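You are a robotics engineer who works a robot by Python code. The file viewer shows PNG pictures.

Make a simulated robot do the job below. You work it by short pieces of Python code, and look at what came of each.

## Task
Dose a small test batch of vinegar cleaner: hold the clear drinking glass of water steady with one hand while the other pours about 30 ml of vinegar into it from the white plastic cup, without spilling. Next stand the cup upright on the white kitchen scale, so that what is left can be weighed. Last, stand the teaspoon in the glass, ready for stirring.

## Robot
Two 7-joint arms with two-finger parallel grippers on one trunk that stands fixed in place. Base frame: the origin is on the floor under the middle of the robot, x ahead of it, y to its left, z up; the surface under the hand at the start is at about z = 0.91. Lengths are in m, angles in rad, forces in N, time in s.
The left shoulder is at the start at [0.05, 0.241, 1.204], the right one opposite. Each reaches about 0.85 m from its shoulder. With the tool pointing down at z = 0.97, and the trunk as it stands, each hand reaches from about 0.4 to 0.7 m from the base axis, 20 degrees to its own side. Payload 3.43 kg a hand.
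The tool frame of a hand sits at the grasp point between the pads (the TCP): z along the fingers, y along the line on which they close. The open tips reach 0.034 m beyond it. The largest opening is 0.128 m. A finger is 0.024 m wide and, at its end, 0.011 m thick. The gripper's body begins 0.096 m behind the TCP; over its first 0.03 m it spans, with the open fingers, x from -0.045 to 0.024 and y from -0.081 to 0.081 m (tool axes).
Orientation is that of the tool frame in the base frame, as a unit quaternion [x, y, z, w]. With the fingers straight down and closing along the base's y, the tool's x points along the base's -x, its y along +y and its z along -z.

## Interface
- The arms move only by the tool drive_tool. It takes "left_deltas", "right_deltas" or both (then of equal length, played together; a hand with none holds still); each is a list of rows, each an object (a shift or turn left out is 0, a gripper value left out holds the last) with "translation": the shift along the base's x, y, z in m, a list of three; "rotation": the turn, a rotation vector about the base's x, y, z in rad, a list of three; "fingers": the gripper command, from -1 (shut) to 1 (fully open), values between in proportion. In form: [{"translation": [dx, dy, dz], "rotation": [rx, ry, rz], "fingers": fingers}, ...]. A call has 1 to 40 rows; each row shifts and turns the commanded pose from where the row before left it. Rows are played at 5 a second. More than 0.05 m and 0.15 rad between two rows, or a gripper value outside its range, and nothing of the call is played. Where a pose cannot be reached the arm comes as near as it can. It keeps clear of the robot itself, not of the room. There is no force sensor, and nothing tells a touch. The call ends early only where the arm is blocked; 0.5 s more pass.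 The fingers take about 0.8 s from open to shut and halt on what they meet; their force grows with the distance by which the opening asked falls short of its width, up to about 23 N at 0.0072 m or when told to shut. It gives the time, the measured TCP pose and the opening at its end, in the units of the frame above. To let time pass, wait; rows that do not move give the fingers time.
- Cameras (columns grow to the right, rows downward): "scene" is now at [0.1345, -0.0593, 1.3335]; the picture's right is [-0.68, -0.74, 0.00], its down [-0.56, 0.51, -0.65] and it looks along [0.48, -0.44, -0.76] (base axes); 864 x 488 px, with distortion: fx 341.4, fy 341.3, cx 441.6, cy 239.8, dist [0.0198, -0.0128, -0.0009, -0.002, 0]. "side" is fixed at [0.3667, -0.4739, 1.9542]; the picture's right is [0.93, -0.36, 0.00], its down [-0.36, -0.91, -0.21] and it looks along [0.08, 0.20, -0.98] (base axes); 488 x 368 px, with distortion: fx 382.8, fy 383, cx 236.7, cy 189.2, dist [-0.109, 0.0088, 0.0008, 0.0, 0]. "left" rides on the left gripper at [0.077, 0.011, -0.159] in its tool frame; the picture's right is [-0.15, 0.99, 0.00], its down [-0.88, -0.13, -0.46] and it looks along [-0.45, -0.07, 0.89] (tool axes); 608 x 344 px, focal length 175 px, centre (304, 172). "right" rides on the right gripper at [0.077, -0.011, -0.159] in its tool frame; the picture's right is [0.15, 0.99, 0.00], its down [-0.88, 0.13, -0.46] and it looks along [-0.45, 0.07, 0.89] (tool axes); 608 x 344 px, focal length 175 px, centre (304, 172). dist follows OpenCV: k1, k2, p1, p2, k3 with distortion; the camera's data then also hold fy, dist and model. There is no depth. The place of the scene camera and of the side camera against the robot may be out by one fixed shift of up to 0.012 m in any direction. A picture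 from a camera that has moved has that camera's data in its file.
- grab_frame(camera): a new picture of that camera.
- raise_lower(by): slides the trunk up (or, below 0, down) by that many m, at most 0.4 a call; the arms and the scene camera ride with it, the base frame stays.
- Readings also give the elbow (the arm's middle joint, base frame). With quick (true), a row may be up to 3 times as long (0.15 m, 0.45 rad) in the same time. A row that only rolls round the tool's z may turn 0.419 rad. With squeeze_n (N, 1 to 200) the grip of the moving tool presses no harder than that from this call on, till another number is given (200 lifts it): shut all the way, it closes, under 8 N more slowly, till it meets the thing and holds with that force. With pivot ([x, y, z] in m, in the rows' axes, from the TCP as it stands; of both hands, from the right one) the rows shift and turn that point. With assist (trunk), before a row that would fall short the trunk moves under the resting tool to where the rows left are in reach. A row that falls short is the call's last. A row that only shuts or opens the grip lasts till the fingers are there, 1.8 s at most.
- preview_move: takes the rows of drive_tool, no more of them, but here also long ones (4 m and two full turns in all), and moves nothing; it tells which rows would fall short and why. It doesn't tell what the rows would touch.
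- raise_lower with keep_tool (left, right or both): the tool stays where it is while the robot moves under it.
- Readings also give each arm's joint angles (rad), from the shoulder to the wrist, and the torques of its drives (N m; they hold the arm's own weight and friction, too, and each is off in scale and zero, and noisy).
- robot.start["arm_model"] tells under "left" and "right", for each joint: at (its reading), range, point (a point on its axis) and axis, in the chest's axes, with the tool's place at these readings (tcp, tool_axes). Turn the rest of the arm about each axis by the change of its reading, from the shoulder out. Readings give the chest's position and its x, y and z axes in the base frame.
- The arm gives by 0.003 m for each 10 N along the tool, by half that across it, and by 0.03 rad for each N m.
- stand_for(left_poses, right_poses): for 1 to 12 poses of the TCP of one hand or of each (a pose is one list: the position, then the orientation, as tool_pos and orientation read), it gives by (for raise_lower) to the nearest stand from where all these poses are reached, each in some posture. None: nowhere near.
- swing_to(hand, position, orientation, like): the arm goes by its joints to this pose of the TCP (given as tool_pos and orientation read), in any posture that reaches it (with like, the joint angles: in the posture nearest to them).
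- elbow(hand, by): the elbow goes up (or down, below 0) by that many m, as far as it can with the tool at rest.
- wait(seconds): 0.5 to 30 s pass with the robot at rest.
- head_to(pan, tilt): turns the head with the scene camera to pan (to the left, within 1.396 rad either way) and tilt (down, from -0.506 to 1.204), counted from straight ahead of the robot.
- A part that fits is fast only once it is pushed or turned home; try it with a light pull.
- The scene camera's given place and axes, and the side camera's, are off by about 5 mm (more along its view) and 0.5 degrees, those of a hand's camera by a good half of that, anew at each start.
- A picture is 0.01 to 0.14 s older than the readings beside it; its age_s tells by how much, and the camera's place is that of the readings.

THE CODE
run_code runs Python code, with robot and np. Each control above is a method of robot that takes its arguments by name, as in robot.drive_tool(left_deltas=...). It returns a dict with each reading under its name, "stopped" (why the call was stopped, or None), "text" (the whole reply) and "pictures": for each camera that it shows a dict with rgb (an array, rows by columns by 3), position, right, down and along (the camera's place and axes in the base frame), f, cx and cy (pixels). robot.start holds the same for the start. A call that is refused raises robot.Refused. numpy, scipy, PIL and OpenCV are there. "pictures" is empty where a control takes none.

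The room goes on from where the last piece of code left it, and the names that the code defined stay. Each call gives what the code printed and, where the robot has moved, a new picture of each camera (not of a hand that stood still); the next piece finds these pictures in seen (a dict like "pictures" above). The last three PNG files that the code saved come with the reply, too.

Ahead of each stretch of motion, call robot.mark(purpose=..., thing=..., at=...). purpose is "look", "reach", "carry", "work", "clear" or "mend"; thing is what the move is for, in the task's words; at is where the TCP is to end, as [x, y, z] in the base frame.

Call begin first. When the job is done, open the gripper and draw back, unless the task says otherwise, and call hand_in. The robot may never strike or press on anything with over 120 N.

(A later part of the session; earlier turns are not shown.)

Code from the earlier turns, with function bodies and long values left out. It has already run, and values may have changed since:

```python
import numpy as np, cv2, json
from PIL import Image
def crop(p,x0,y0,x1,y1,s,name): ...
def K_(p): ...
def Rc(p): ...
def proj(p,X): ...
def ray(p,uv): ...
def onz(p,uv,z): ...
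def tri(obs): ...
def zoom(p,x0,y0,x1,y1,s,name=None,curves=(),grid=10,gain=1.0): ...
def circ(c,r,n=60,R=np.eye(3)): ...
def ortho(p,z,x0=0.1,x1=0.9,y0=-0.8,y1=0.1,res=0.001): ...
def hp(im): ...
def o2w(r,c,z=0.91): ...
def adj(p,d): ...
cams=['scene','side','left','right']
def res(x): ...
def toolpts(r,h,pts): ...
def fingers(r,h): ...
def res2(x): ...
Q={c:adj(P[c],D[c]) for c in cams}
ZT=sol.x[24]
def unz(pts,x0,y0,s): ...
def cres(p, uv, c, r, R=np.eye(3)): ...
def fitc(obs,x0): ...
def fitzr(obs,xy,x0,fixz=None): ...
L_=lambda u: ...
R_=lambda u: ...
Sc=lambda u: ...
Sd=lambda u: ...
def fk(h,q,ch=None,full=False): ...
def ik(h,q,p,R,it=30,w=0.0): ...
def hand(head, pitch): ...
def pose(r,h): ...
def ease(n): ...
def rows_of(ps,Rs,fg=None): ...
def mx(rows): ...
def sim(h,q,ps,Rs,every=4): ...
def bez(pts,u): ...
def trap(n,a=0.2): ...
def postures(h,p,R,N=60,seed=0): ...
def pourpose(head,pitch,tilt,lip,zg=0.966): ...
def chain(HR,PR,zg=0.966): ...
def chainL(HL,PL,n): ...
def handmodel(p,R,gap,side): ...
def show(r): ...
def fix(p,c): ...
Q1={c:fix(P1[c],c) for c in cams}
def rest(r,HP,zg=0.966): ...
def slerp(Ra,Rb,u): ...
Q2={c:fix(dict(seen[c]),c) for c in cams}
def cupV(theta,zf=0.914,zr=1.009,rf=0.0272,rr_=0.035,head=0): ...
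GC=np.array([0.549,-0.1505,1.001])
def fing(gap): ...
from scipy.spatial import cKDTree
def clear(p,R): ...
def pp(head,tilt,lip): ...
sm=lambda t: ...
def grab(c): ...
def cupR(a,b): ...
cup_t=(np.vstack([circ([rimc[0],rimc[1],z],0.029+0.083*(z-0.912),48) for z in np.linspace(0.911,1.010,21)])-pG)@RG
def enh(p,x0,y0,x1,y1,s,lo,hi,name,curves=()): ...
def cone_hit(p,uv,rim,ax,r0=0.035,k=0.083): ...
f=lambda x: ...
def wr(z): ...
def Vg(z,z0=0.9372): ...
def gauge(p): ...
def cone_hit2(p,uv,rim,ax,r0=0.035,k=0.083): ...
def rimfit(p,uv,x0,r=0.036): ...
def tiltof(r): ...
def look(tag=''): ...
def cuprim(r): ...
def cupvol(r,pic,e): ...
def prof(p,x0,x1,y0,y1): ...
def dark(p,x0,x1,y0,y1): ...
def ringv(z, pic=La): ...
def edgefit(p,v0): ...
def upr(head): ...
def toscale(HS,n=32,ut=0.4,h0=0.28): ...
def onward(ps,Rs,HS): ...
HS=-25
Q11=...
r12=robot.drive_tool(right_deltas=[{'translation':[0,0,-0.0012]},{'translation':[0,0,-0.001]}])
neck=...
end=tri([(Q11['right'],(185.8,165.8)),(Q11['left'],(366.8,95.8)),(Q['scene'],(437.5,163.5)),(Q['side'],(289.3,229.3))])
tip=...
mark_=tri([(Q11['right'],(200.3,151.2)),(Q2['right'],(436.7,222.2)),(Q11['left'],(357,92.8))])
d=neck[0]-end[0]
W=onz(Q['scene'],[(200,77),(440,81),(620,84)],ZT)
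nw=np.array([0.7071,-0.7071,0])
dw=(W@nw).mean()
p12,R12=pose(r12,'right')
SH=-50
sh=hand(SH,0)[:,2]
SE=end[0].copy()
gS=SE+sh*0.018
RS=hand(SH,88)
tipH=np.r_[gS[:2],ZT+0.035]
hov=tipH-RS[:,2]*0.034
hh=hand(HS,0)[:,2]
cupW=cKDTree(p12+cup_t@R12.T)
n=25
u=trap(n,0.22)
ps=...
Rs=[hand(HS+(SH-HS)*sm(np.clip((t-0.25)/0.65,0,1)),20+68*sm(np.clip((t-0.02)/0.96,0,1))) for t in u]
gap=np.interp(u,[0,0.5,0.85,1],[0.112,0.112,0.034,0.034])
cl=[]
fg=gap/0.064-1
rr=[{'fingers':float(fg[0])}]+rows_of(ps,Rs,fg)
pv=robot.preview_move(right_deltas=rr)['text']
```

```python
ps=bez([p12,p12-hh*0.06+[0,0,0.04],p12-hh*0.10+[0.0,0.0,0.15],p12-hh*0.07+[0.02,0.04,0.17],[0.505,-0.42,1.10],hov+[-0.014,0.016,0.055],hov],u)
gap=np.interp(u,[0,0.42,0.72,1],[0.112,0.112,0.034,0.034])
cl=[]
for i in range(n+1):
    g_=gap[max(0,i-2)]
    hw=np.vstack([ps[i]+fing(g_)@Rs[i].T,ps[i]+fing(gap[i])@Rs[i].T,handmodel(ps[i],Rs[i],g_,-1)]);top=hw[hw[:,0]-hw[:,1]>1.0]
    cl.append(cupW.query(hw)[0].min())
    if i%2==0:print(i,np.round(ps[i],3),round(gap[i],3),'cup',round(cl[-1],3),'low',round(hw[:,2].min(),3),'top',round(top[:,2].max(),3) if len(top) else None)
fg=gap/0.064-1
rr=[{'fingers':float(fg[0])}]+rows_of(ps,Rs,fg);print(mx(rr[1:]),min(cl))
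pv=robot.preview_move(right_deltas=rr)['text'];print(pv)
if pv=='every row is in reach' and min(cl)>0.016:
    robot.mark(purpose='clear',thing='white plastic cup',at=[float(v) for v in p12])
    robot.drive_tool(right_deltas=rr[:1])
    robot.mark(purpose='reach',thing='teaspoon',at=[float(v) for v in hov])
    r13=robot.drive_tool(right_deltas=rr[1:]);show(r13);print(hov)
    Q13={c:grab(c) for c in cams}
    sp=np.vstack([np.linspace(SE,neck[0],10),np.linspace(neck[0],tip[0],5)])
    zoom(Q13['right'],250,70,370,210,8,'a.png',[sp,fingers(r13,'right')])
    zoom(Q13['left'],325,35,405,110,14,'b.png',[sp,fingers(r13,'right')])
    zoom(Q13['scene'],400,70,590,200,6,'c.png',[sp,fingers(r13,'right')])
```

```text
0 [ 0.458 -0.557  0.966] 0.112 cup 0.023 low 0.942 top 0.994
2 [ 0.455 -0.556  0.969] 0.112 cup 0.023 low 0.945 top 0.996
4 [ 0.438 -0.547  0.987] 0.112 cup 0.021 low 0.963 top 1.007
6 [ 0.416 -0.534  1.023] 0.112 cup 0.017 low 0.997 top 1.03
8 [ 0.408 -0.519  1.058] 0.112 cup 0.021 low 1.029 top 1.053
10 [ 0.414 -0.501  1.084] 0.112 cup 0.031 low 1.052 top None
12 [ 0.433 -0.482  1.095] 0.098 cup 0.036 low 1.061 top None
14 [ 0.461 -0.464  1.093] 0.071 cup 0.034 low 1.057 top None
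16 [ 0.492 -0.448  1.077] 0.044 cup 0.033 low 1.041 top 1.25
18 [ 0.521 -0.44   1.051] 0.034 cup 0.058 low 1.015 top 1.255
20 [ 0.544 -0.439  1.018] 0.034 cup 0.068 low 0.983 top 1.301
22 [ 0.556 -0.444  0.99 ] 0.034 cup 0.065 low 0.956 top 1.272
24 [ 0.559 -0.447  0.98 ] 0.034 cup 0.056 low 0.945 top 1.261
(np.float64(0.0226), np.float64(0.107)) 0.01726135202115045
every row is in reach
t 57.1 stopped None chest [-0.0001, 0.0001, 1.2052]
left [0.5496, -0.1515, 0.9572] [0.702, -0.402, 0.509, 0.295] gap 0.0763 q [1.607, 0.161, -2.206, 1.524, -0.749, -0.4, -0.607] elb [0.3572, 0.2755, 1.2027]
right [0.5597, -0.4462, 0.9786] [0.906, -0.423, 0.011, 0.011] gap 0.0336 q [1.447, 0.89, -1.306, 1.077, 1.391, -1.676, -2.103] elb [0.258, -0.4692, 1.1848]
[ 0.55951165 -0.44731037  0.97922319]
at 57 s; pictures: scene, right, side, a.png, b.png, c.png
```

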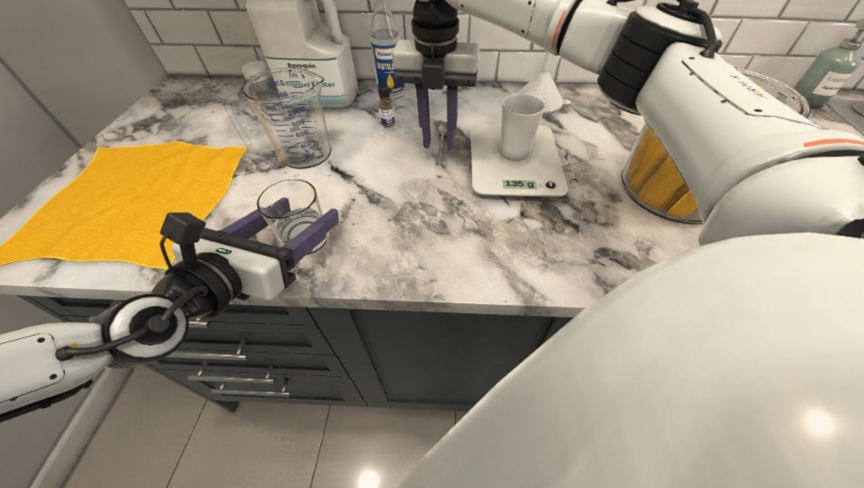

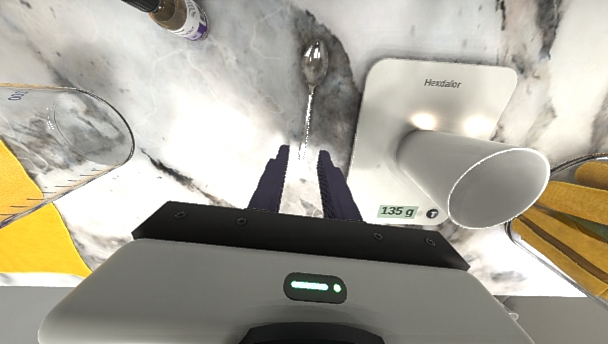

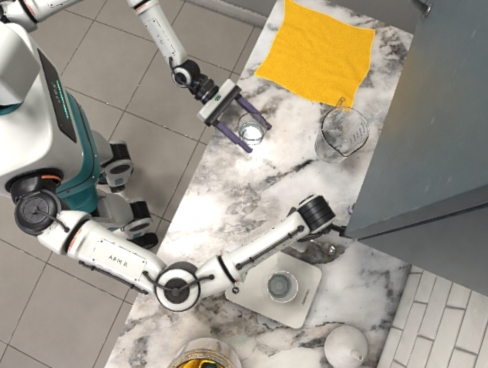

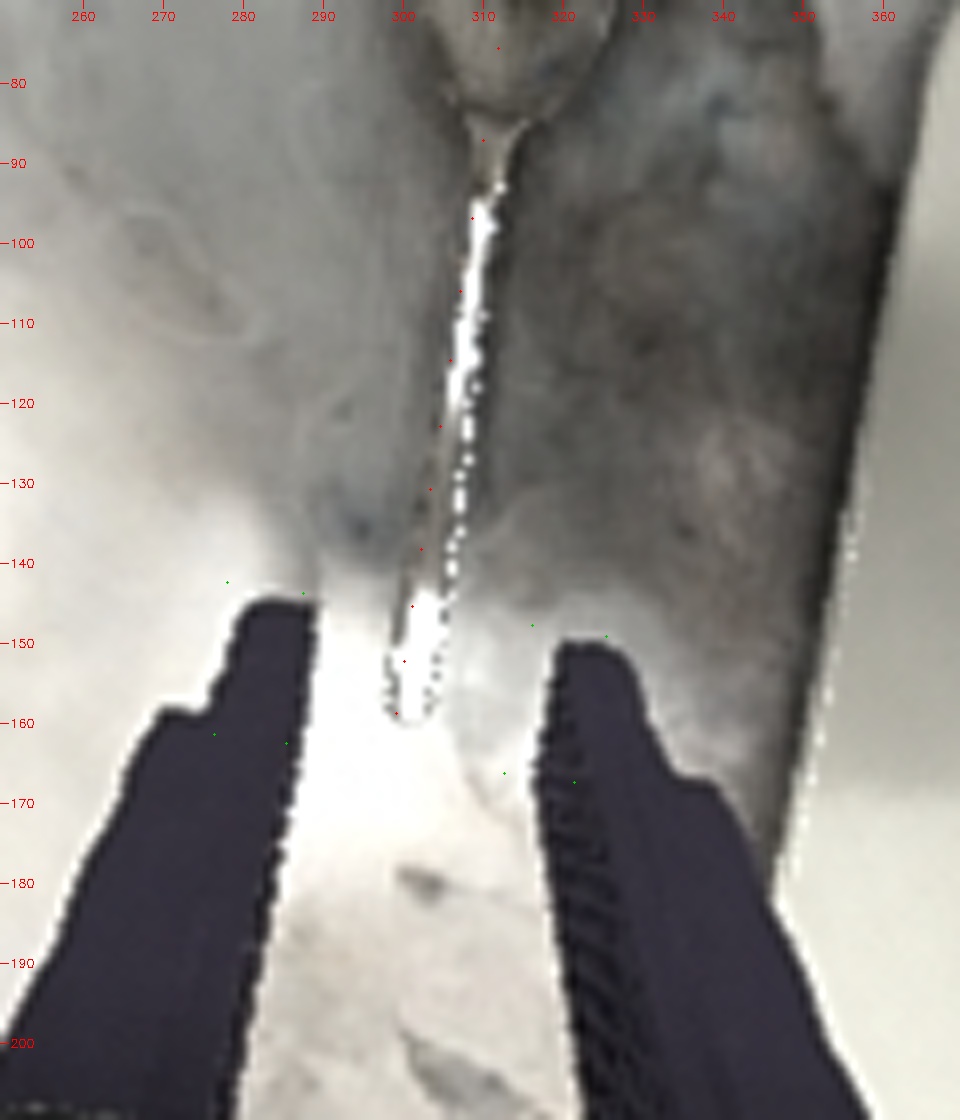

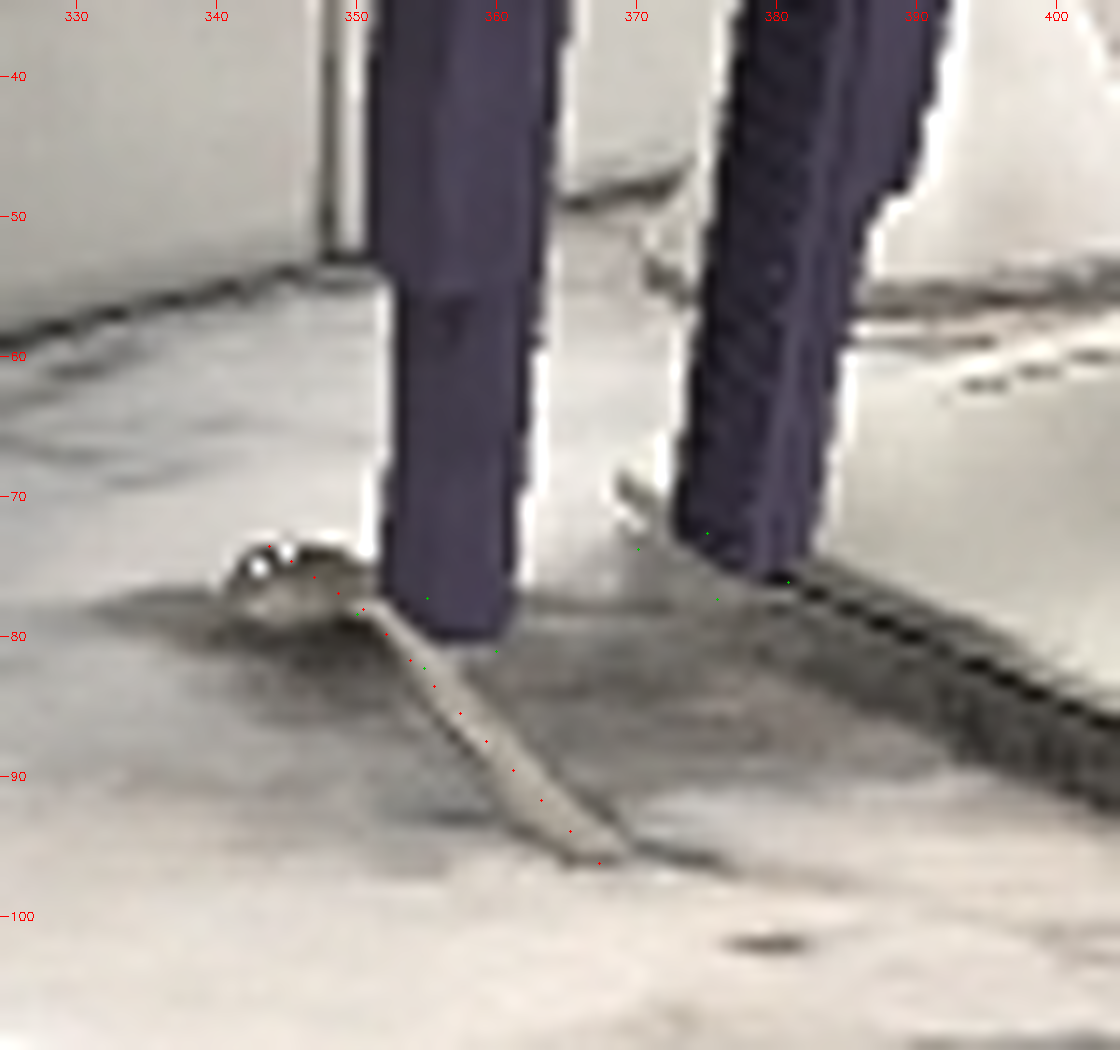

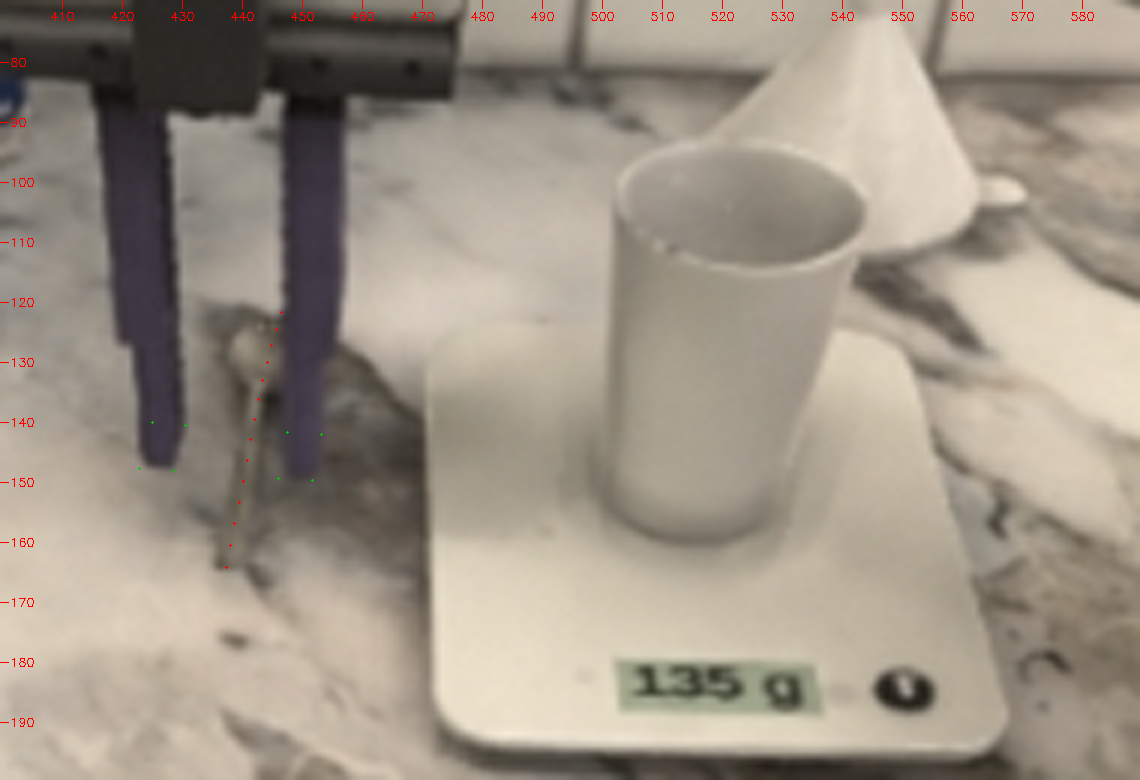

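```python
p13,R13=pose(r13,'right')
RS=hand(SH,88);pS=np.r_[gS[:2],ZT+0.0]-RS[:,2]*0.034
print(pS)
side_=np.array([-sh[1],sh[0],0])
def spoonpts():
    P_=[]
    for t in np.linspace(0,1,24):
        c=SE+(neck[0]-SE)*t
        for s_ in(-1,0,1):P_.append(c+side_*s_*(0.0045-0.002*t))
    bc=(neck[0]+tip[0])/2
    for a in np.linspace(0,2*np.pi,24,endpoint=False):
        for k,dz in[(1,0),(0.7,-0.006),(0.3,-0.010)]:P_.append(bc+sh*0.0235*k*np.cos(a)+side_*0.0145*k*np.sin(a)+[0,0,dz])
    return np.array(P_)
SP=spoonpts()
def spoonplan(pS,RS,HI,PI,bowl_r=0.014,zt=0.921):
    sp_t=(SP-pS)@RS;tip_t=RS.T@(tip[0]-pS)
    RI=hand(HI,PI);hi=hand(HI,0)[:,2]
    tipF=np.r_[(GC+hi*bowl_r)[:2],zt];pF=tipF-RI@tip_t
    return sp_t,tip_t,RI,hi,tipF,pF
for HI,PI in[(-100,155),(-110,155),(-120,155),(-90,155),(-110,162)]:
    sp_t,tip_t,RI,hi,tipF,pF=spoonplan(pS,RS,HI,PI)
    tipU=np.r_[(GC+hi*0.004)[:2],1.025];pU=tipU-RI@tip_t
    n=26;u=trap(n,0.2)
    ps=bez([pS,pS+[0,0,0.07],[0.54,-0.38,1.09],pU+[0,-0.09,0.03],pU],u)
    Rs=[hand(SH+(HI-SH)*sm(np.clip((t-0.08)/0.7,0,1)),88+(PI-88)*sm(np.clip((t-0.2)/0.75,0,1))) for t in u]
    print(HI,PI,np.round(pU,3),np.round(pF,3),robot.preview_move(right_deltas=rows_of(np.array([p13]+list(ps)+[pF]),[R13]+Rs+[RI]))['text'])
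    if (HI,PI)==(-110,155): sim('right',r13['right_joint angles'],list(ps)+[pF],Rs+[RI],3)
```

```text
[ 0.55951165 -0.44731037  0.94422319]
-100 155 [ 0.554 -0.129  1.145] [ 0.552 -0.139  1.041] every row is in reach
-110 155 [ 0.557 -0.13   1.145] [ 0.554 -0.139  1.041] every row is in reach
0 [ 0.56  -0.447  0.944] q [ 1.38  0.9  -1.31  1.09  1.39 -1.6  -2.1 ] elb [ 0.26 -0.47  1.17] wr [ 0.55 -0.44  1.18] err 0.0000
3 [ 0.559 -0.447  0.954] q [ 1.4   0.9  -1.31  1.1   1.39 -1.62 -2.1 ] elb [ 0.26 -0.47  1.17] wr [ 0.55 -0.44  1.19] err 0.0000
6 [ 0.557 -0.436  0.991] q [ 1.46  0.9  -1.3   1.13  1.4  -1.7  -2.02] elb [ 0.26 -0.47  1.19] wr [ 0.55 -0.43  1.23] err 0.0000
9 [ 0.554 -0.408  1.033] q [ 1.53  0.86 -1.26  1.11  1.45 -1.81 -1.77] elb [ 0.27 -0.46  1.2 ] wr [ 0.56 -0.41  1.27] err 0.0000
12 [ 0.552 -0.363  1.074] q [ 1.55  0.82 -1.16  1.03  1.63 -1.88 -1.43] elb [ 0.28 -0.46  1.21] wr [ 0.56 -0.43  1.3 ] err 0.0000
15 [ 0.552 -0.306  1.111] q [ 1.45  0.91 -1.    1.2   1.87 -1.71 -1.03] elb [ 0.25 -0.48  1.19] wr [ 0.53 -0.44  1.31] err 0.0000
18 [ 0.554 -0.241  1.138] q [ 1.28  1.01 -0.88  1.46  2.03 -1.35 -0.8 ] elb [ 0.23 -0.5   1.17] wr [ 0.49 -0.42  1.28] err 0.0000
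21 [ 0.556 -0.176  1.151] q [ 1.18  0.97 -0.85  1.59  2.07 -1.11 -0.76] elb [ 0.23 -0.49  1.15] wr [ 0.48 -0.37  1.26] err 0.0000
24 [ 0.557 -0.134  1.147] q [ 1.18  0.91 -0.88  1.64  2.01 -1.02 -0.69] elb [ 0.24 -0.48  1.14] wr [ 0.48 -0.34  1.25] err 0.0000
27 [ 0.554 -0.139  1.041] q [ 0.94  0.93 -0.89  1.64  2.03 -0.89 -0.91] elb [ 0.22 -0.48  1.1 ] wr [ 0.48 -0.34  1.14] err 0.0000
-120 155 [ 0.561 -0.132  1.145] [ 0.556 -0.14   1.041] every row is in reach
-90 155 [ 0.55  -0.128  1.145] [ 0.55  -0.138  1.041] every row is in reach
-110 162 [ 0.552 -0.144  1.148] [ 0.549 -0.153  1.044] every row is in reach
at 57 s; pictures: scene, side
```

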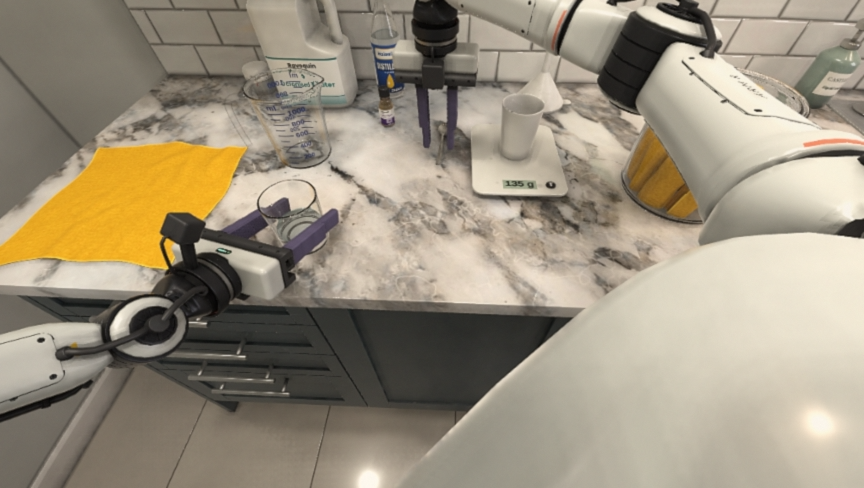

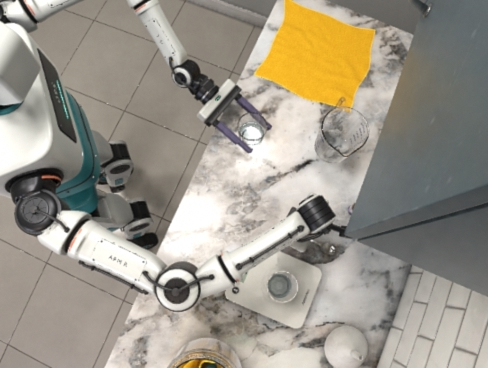

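```python
u=ease(7);ps=bez([p13,pS+[0,0,0.006],pS],u);Rs=slerp(R13,RS,u)
rr=rows_of(ps,Rs,np.interp(u,[0,0.6,1],[-0.47,-0.62,-0.62]))+[{'fingers':-0.62},{'fingers':-1.0}]
robot.mark(purpose='reach',thing='teaspoon',at=[float(v) for v in pS])
r14=robot.drive_tool(right_deltas=rr);show(r14);print(pS,r13['right_joint torques'],r14['right_joint torques'])
Q14={c:grab(c) for c in cams}
zoom(Q14['right'],260,20,360,190,6,'a.png',[sp,fingers(r14,'right')])
zoom(Q14['left'],325,50,395,110,14,'b.png',[sp,fingers(r14,'right')])
zoom(Q14['scene'],410,110,470,180,12,'c.png',[sp,fingers(r14,'right')])
```

```text
t 60.0 stopped None chest [-0.0001, 0.0001, 1.2052]
left [0.5496, -0.1515, 0.9572] [0.702, -0.402, 0.509, 0.295] gap 0.0763 q [1.607, 0.161, -2.206, 1.524, -0.749, -0.4, -0.607] elb [0.3596, 0.2775, 1.2017]
right [0.5594, -0.4463, 0.9446] [0.906, -0.423, 0.016, 0.008] gap 0.0088 q [1.377, 0.901, -1.304, 1.094, 1.379, -1.599, -2.098] elb [0.2564, -0.4727, 1.1702]
[ 0.55951165 -0.44731037  0.94422319] [12.71, 0.39, 6.11, 1.03, -0.03, 0.22, 0.07] [12.79, 1.1, 6.25, 0.66, 0.04, 0.17, 0.02]
at 60 s; pictures: scene, right, side, a.png, b.png, c.png
```

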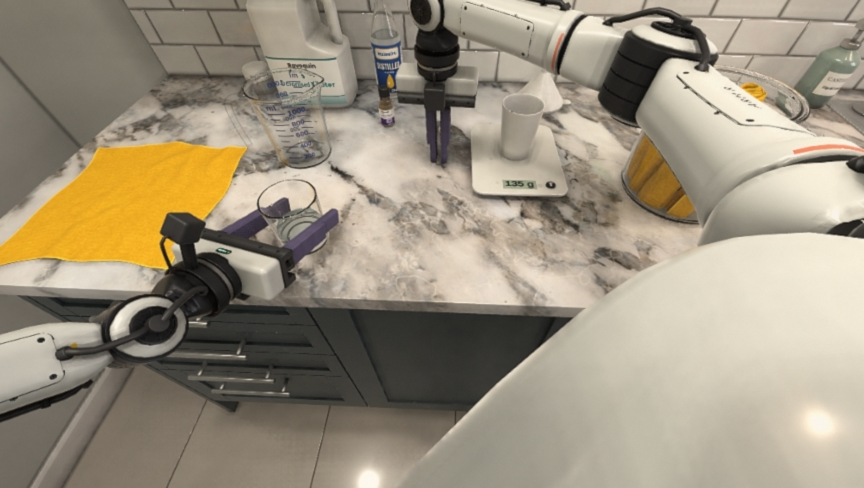

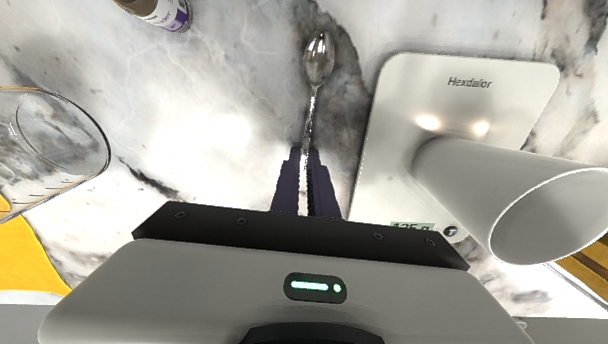

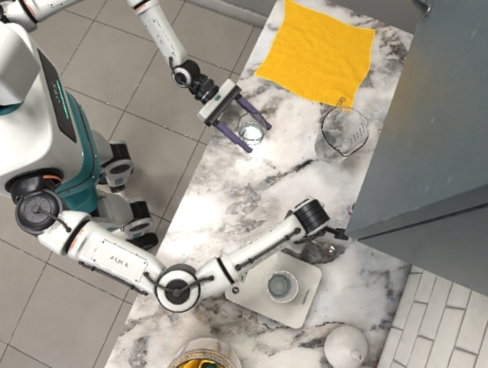

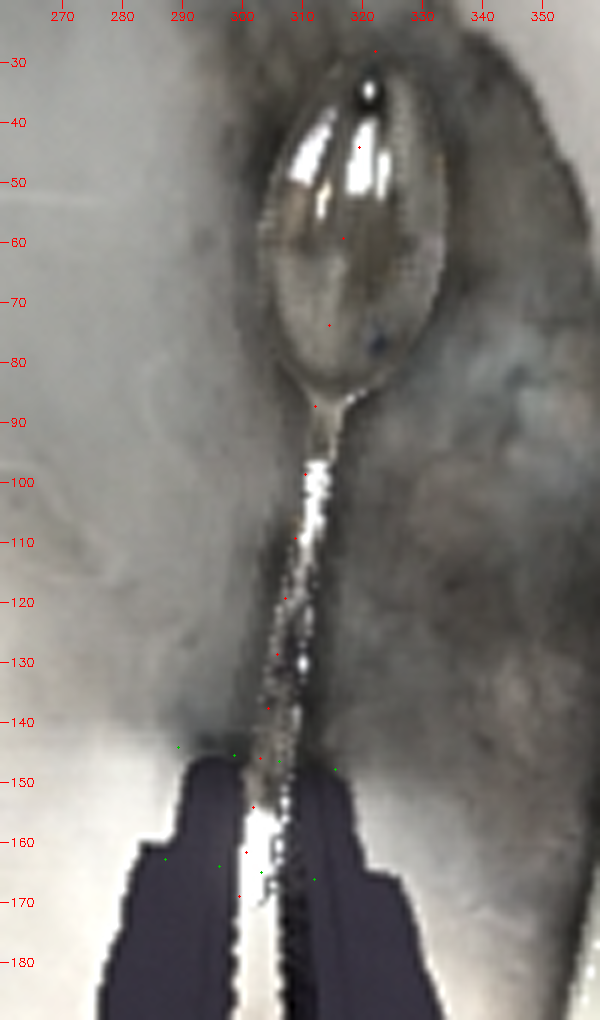

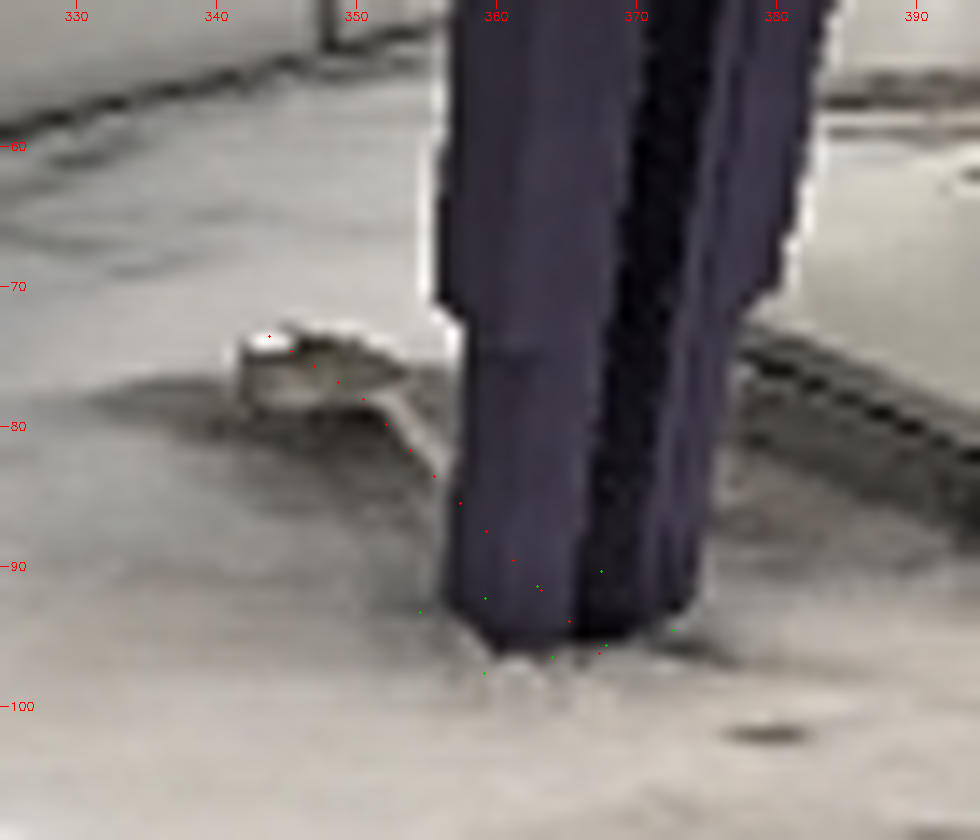

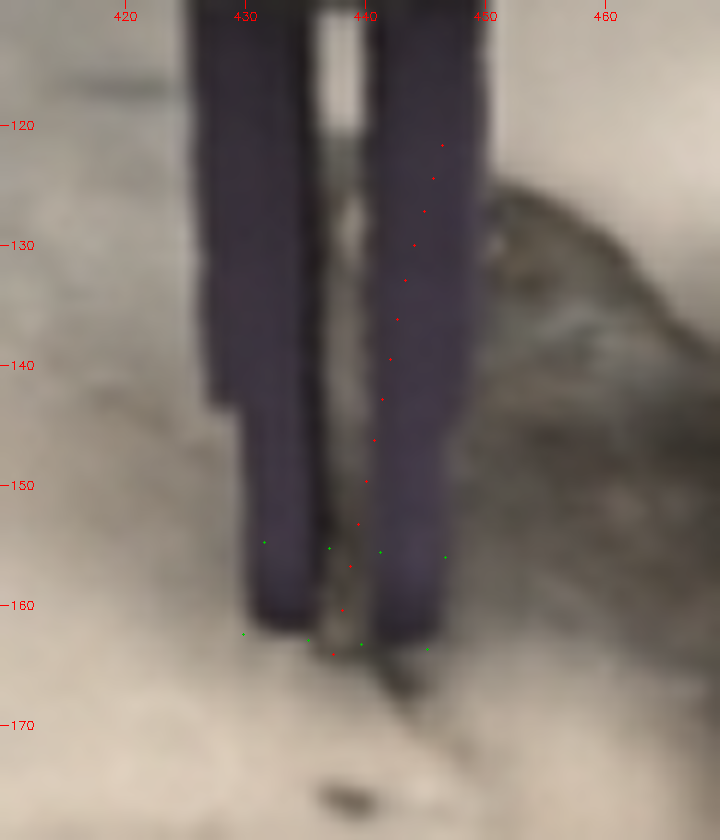

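```python
p14,R14=pose(r14,'right')
pA=p14+[-0.004,0.004,0.03]
u=ease(5);ps=bez([p14,p14+[0,0,0.02],pA],u)
robot.mark(purpose='carry',thing='teaspoon',at=[float(v) for v in pA])
r15=robot.drive_tool(right_deltas=rows_of(ps,[R14]*len(ps)));show(r15)
Q15={c:grab(c) for c in cams};p15,R15=pose(r15,'right')
spl_t=(sp-p14)@R14;w_=p15+spl_t@R15.T
Image.fromarray(np.hstack([zoom(Q14['right'],270,20,360,190,6,None,[sp]),zoom(Q15['right'],270,20,360,190,6,None,[w_])])).save('a.png')
zoom(Q15['left'],325,35,395,105,12,'b.png',[w_])
```

```text
t 61.8 stopped None chest [-0.0001, 0.0001, 1.2052]
left [0.5496, -0.1515, 0.9572] [0.702, -0.402, 0.509, 0.295] gap 0.0763 q [1.607, 0.161, -2.206, 1.522, -0.749, -0.4, -0.607] elb [0.3596, 0.2775, 1.2017]
right [0.5551, -0.4442, 0.974] [0.906, -0.423, 0.017, 0.008] gap 0.0083 q [1.421, 0.915, -1.285, 1.131, 1.382, -1.663, -2.077] elb [0.2572, -0.4733, 1.1767]
at 62 s; pictures: scene, right, side, a.png, b.png
```

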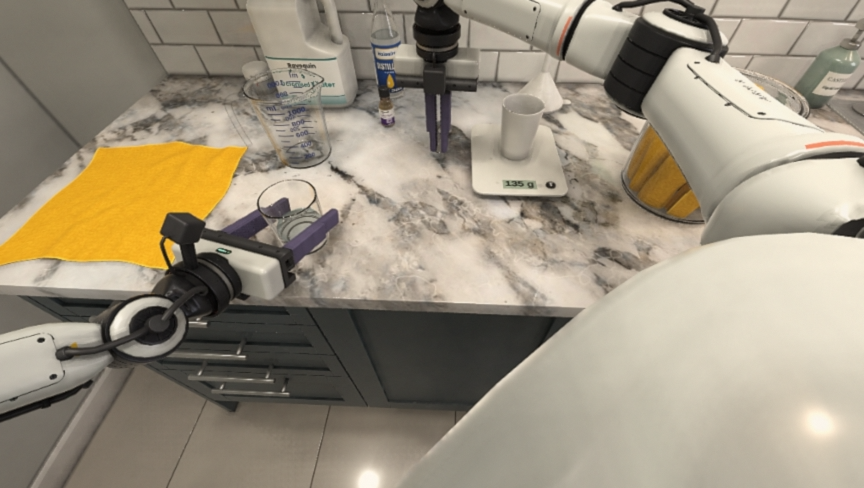

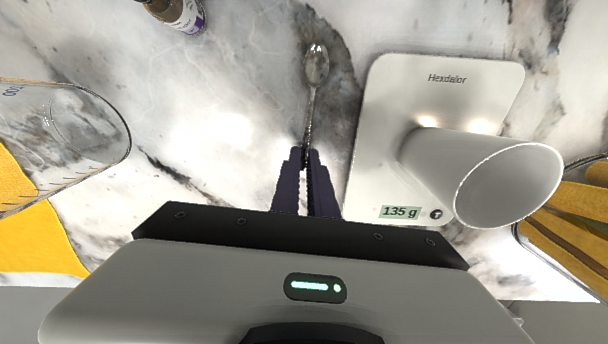

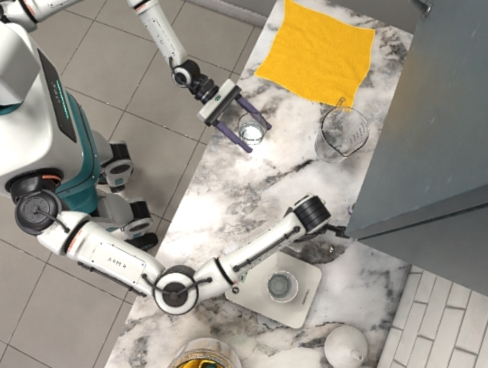

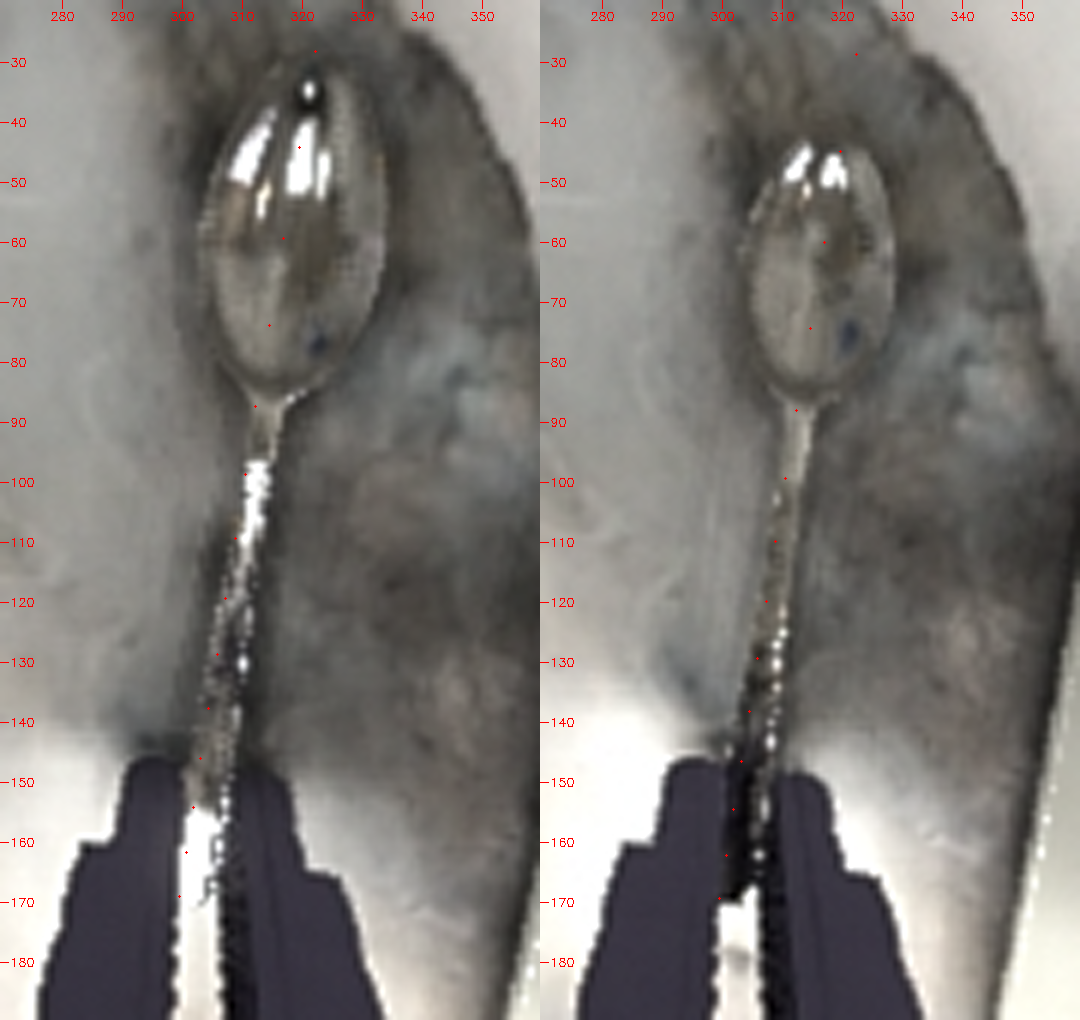

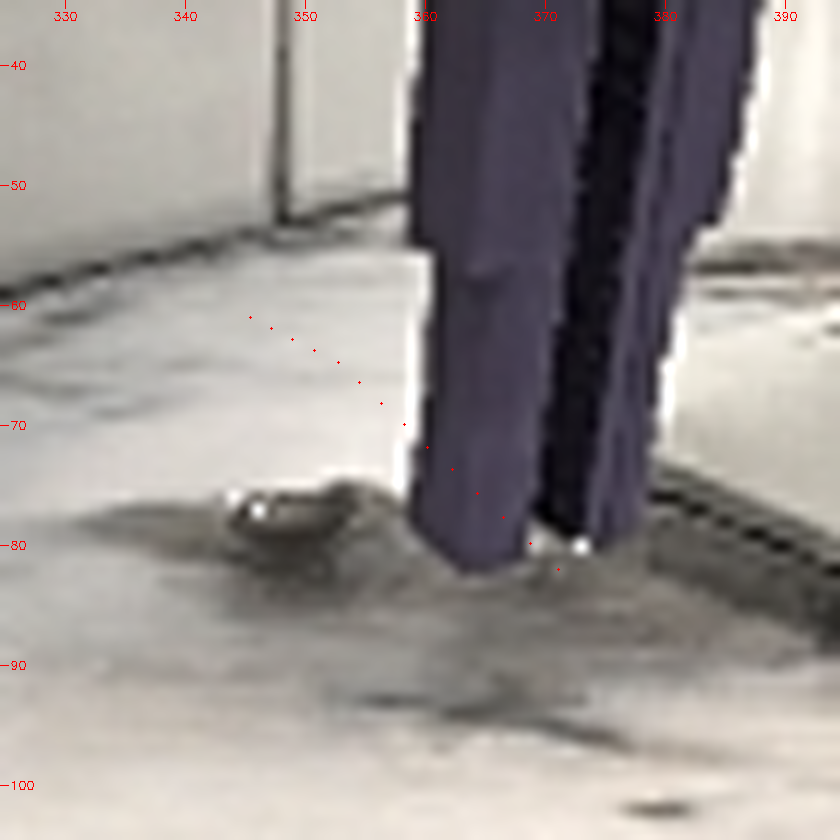

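```python
u=ease(4);ps=bez([p15,p14+[0,0,0.012],p14],u)
pS2=pS+sh*0.016+[0,0,-0.0012]
robot.mark(purpose='mend',thing='teaspoon',at=[float(v) for v in pS2])
ra=robot.drive_tool(right_deltas=rows_of(ps,[R15]*len(ps)));pa,Ra_=pose(ra,'right');print(pa,ra['right_finger_gap'])
u=ease(4);ps=bez([pa,(pa+pS2)/2+[0,0,0.004],pS2],u)
rr=[{'fingers':-0.65}]+rows_of(ps,slerp(Ra_,hand(SH,89),u))
r16=robot.drive_tool(right_deltas=rr,squeeze_n=200);show(r16);print(pS2,r16['right_joint torques'])
Q16={c:grab(c) for c in cams}
zoom(Q16['right'],260,20,360,200,6,'a.png',[sp,fingers(r16,'right')])
zoom(Q16['left'],325,50,395,110,14,'b.png',[sp,fingers(r16,'right')])
zoom(Q16['scene'],410,110,470,180,12,'c.png',[sp,fingers(r16,'right')])
```

```text
[ 0.5576 -0.4462  0.9462] 0.0084
t 64.9 stopped None chest [-0.0021, 0.0006, 1.2043]
left [0.5492, -0.1512, 0.9572] [0.702, -0.402, 0.509, 0.295] gap 0.0763 q [1.606, 0.161, -2.206, 1.522, -0.75, -0.398, -0.607] elb [0.3596, 0.2775, 1.2017]
right [0.5701, -0.4566, 0.9446] [0.906, -0.424, 0.006, 0.0] gap 0.0225 q [1.382, 0.843, -1.281, 0.941, 1.377, -1.607, -2.192] elb [0.2684, -0.4621, 1.168]
[ 0.56979625 -0.45956708  0.94302319] [12.1, 1.78, 4.81, -0.26, -0.83, 0.7, -0.07]
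at 65 s; pictures: scene, right, side, a.png, b.png, c.png
```

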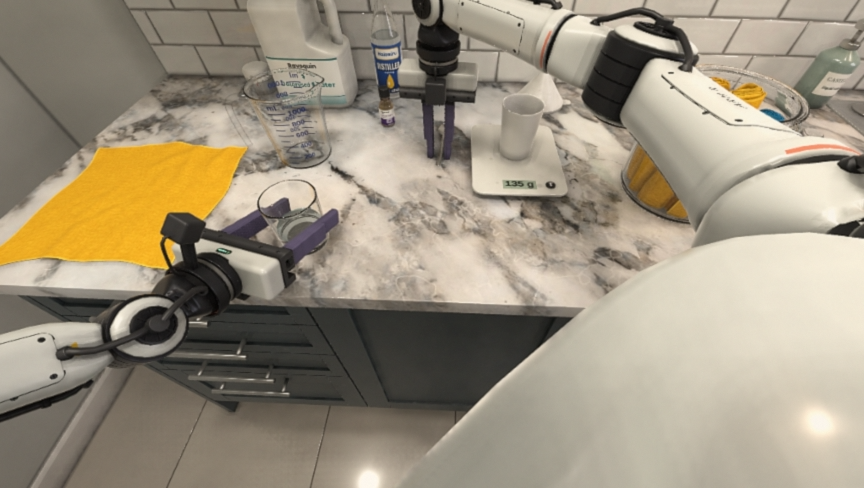

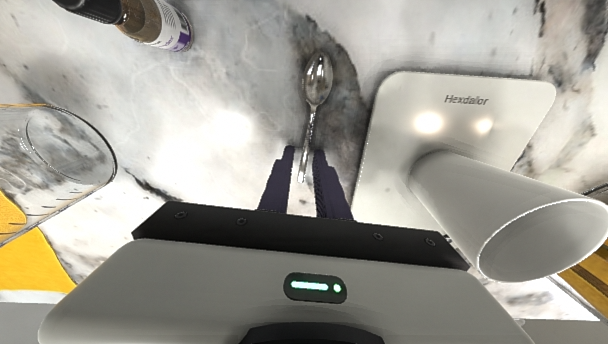

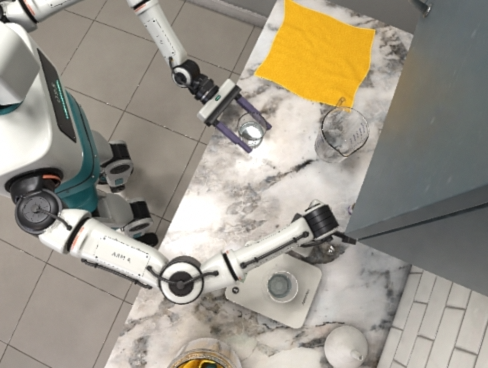

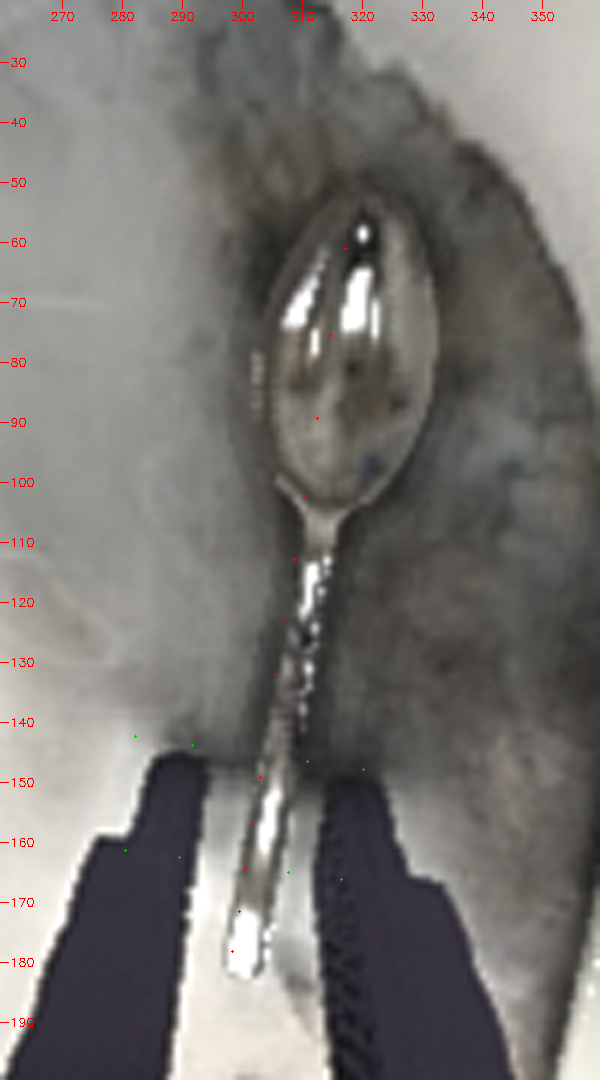

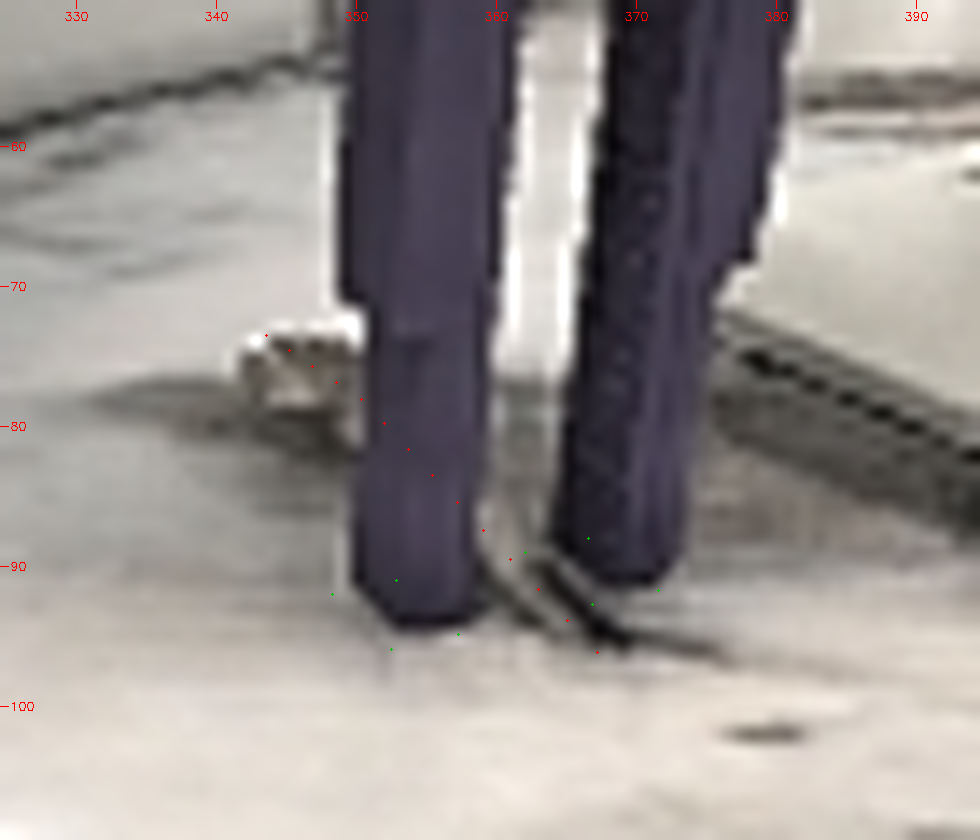

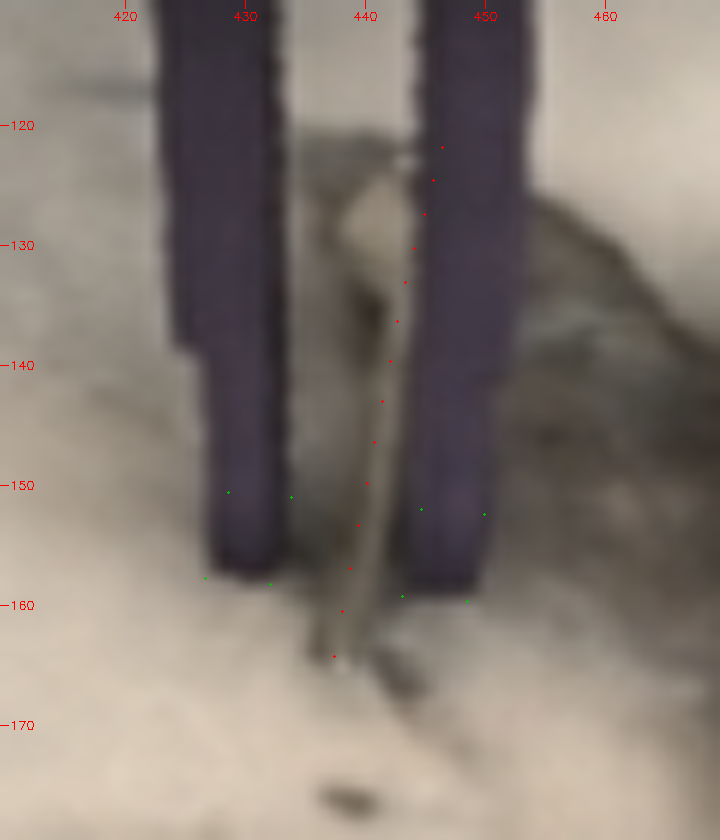

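```python
robot.mark(purpose='mend',thing='teaspoon',at=[float(v) for v in pS2])
r17=robot.drive_tool(right_deltas=[{'translation':[0,0,0.0008]},{'fingers':-1.0}]);show(r17)
R17pic=grab('right');p17,R17=pose(r17,'right')
if r17['right_finger_gap']>0.004:
    pA=p17+[-0.004,0.004,0.03]
    u=ease(5);ps=bez([p17,p17+[0,0,0.02],pA],u)
    robot.mark(purpose='carry',thing='teaspoon',at=[float(v) for v in pA])
    r18=robot.drive_tool(right_deltas=rows_of(ps,[R17]*len(ps)));show(r18)
    Q18={c:grab(c) for c in cams};p18,R18=pose(r18,'right')
    spl_t=(sp-p17)@R17;w_=p18+spl_t@R18.T
    Image.fromarray(np.hstack([zoom(R17pic,270,30,360,200,6,None,[sp]),zoom(Q18['right'],270,30,360,200,6,None,[w_])])).save('a.png')
    zoom(Q18['left'],325,35,395,105,12,'b.png',[w_])
```

```text
t 66.1 stopped None chest [-0.0019, 0.0002, 1.2042]
left [0.5493, -0.1514, 0.9572] [0.702, -0.402, 0.509, 0.295] gap 0.0763 q [1.606, 0.161, -2.206, 1.522, -0.749, -0.4, -0.607] elb [0.3596, 0.2775, 1.2017]
right [0.5704, -0.4593, 0.9427] [0.905, -0.424, 0.01, 0.001] gap 0.0076 q [1.384, 0.846, -1.283, 0.944, 1.372, -1.602, -2.189] elb [0.2691, -0.4591, 1.1693]
t 67.6 stopped None chest [0.0012, 0.0004, 1.2047]
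left [0.5496, -0.1515, 0.9572] [0.701, -0.401, 0.51, 0.296] gap 0.0763 q [1.606, 0.161, -2.204, 1.522, -0.75, -0.4, -0.607] elb [0.3596, 0.2775, 1.2017]
right [0.5658, -0.4556, 0.9722] [0.906, -0.423, 0.009, 0.0] gap 0.0076 q [1.422, 0.867, -1.264, 0.997, 1.374, -1.665, -2.162] elb [0.2635, -0.4629, 1.1812]
at 68 s; pictures: scene, right, side, a.png, b.png
```

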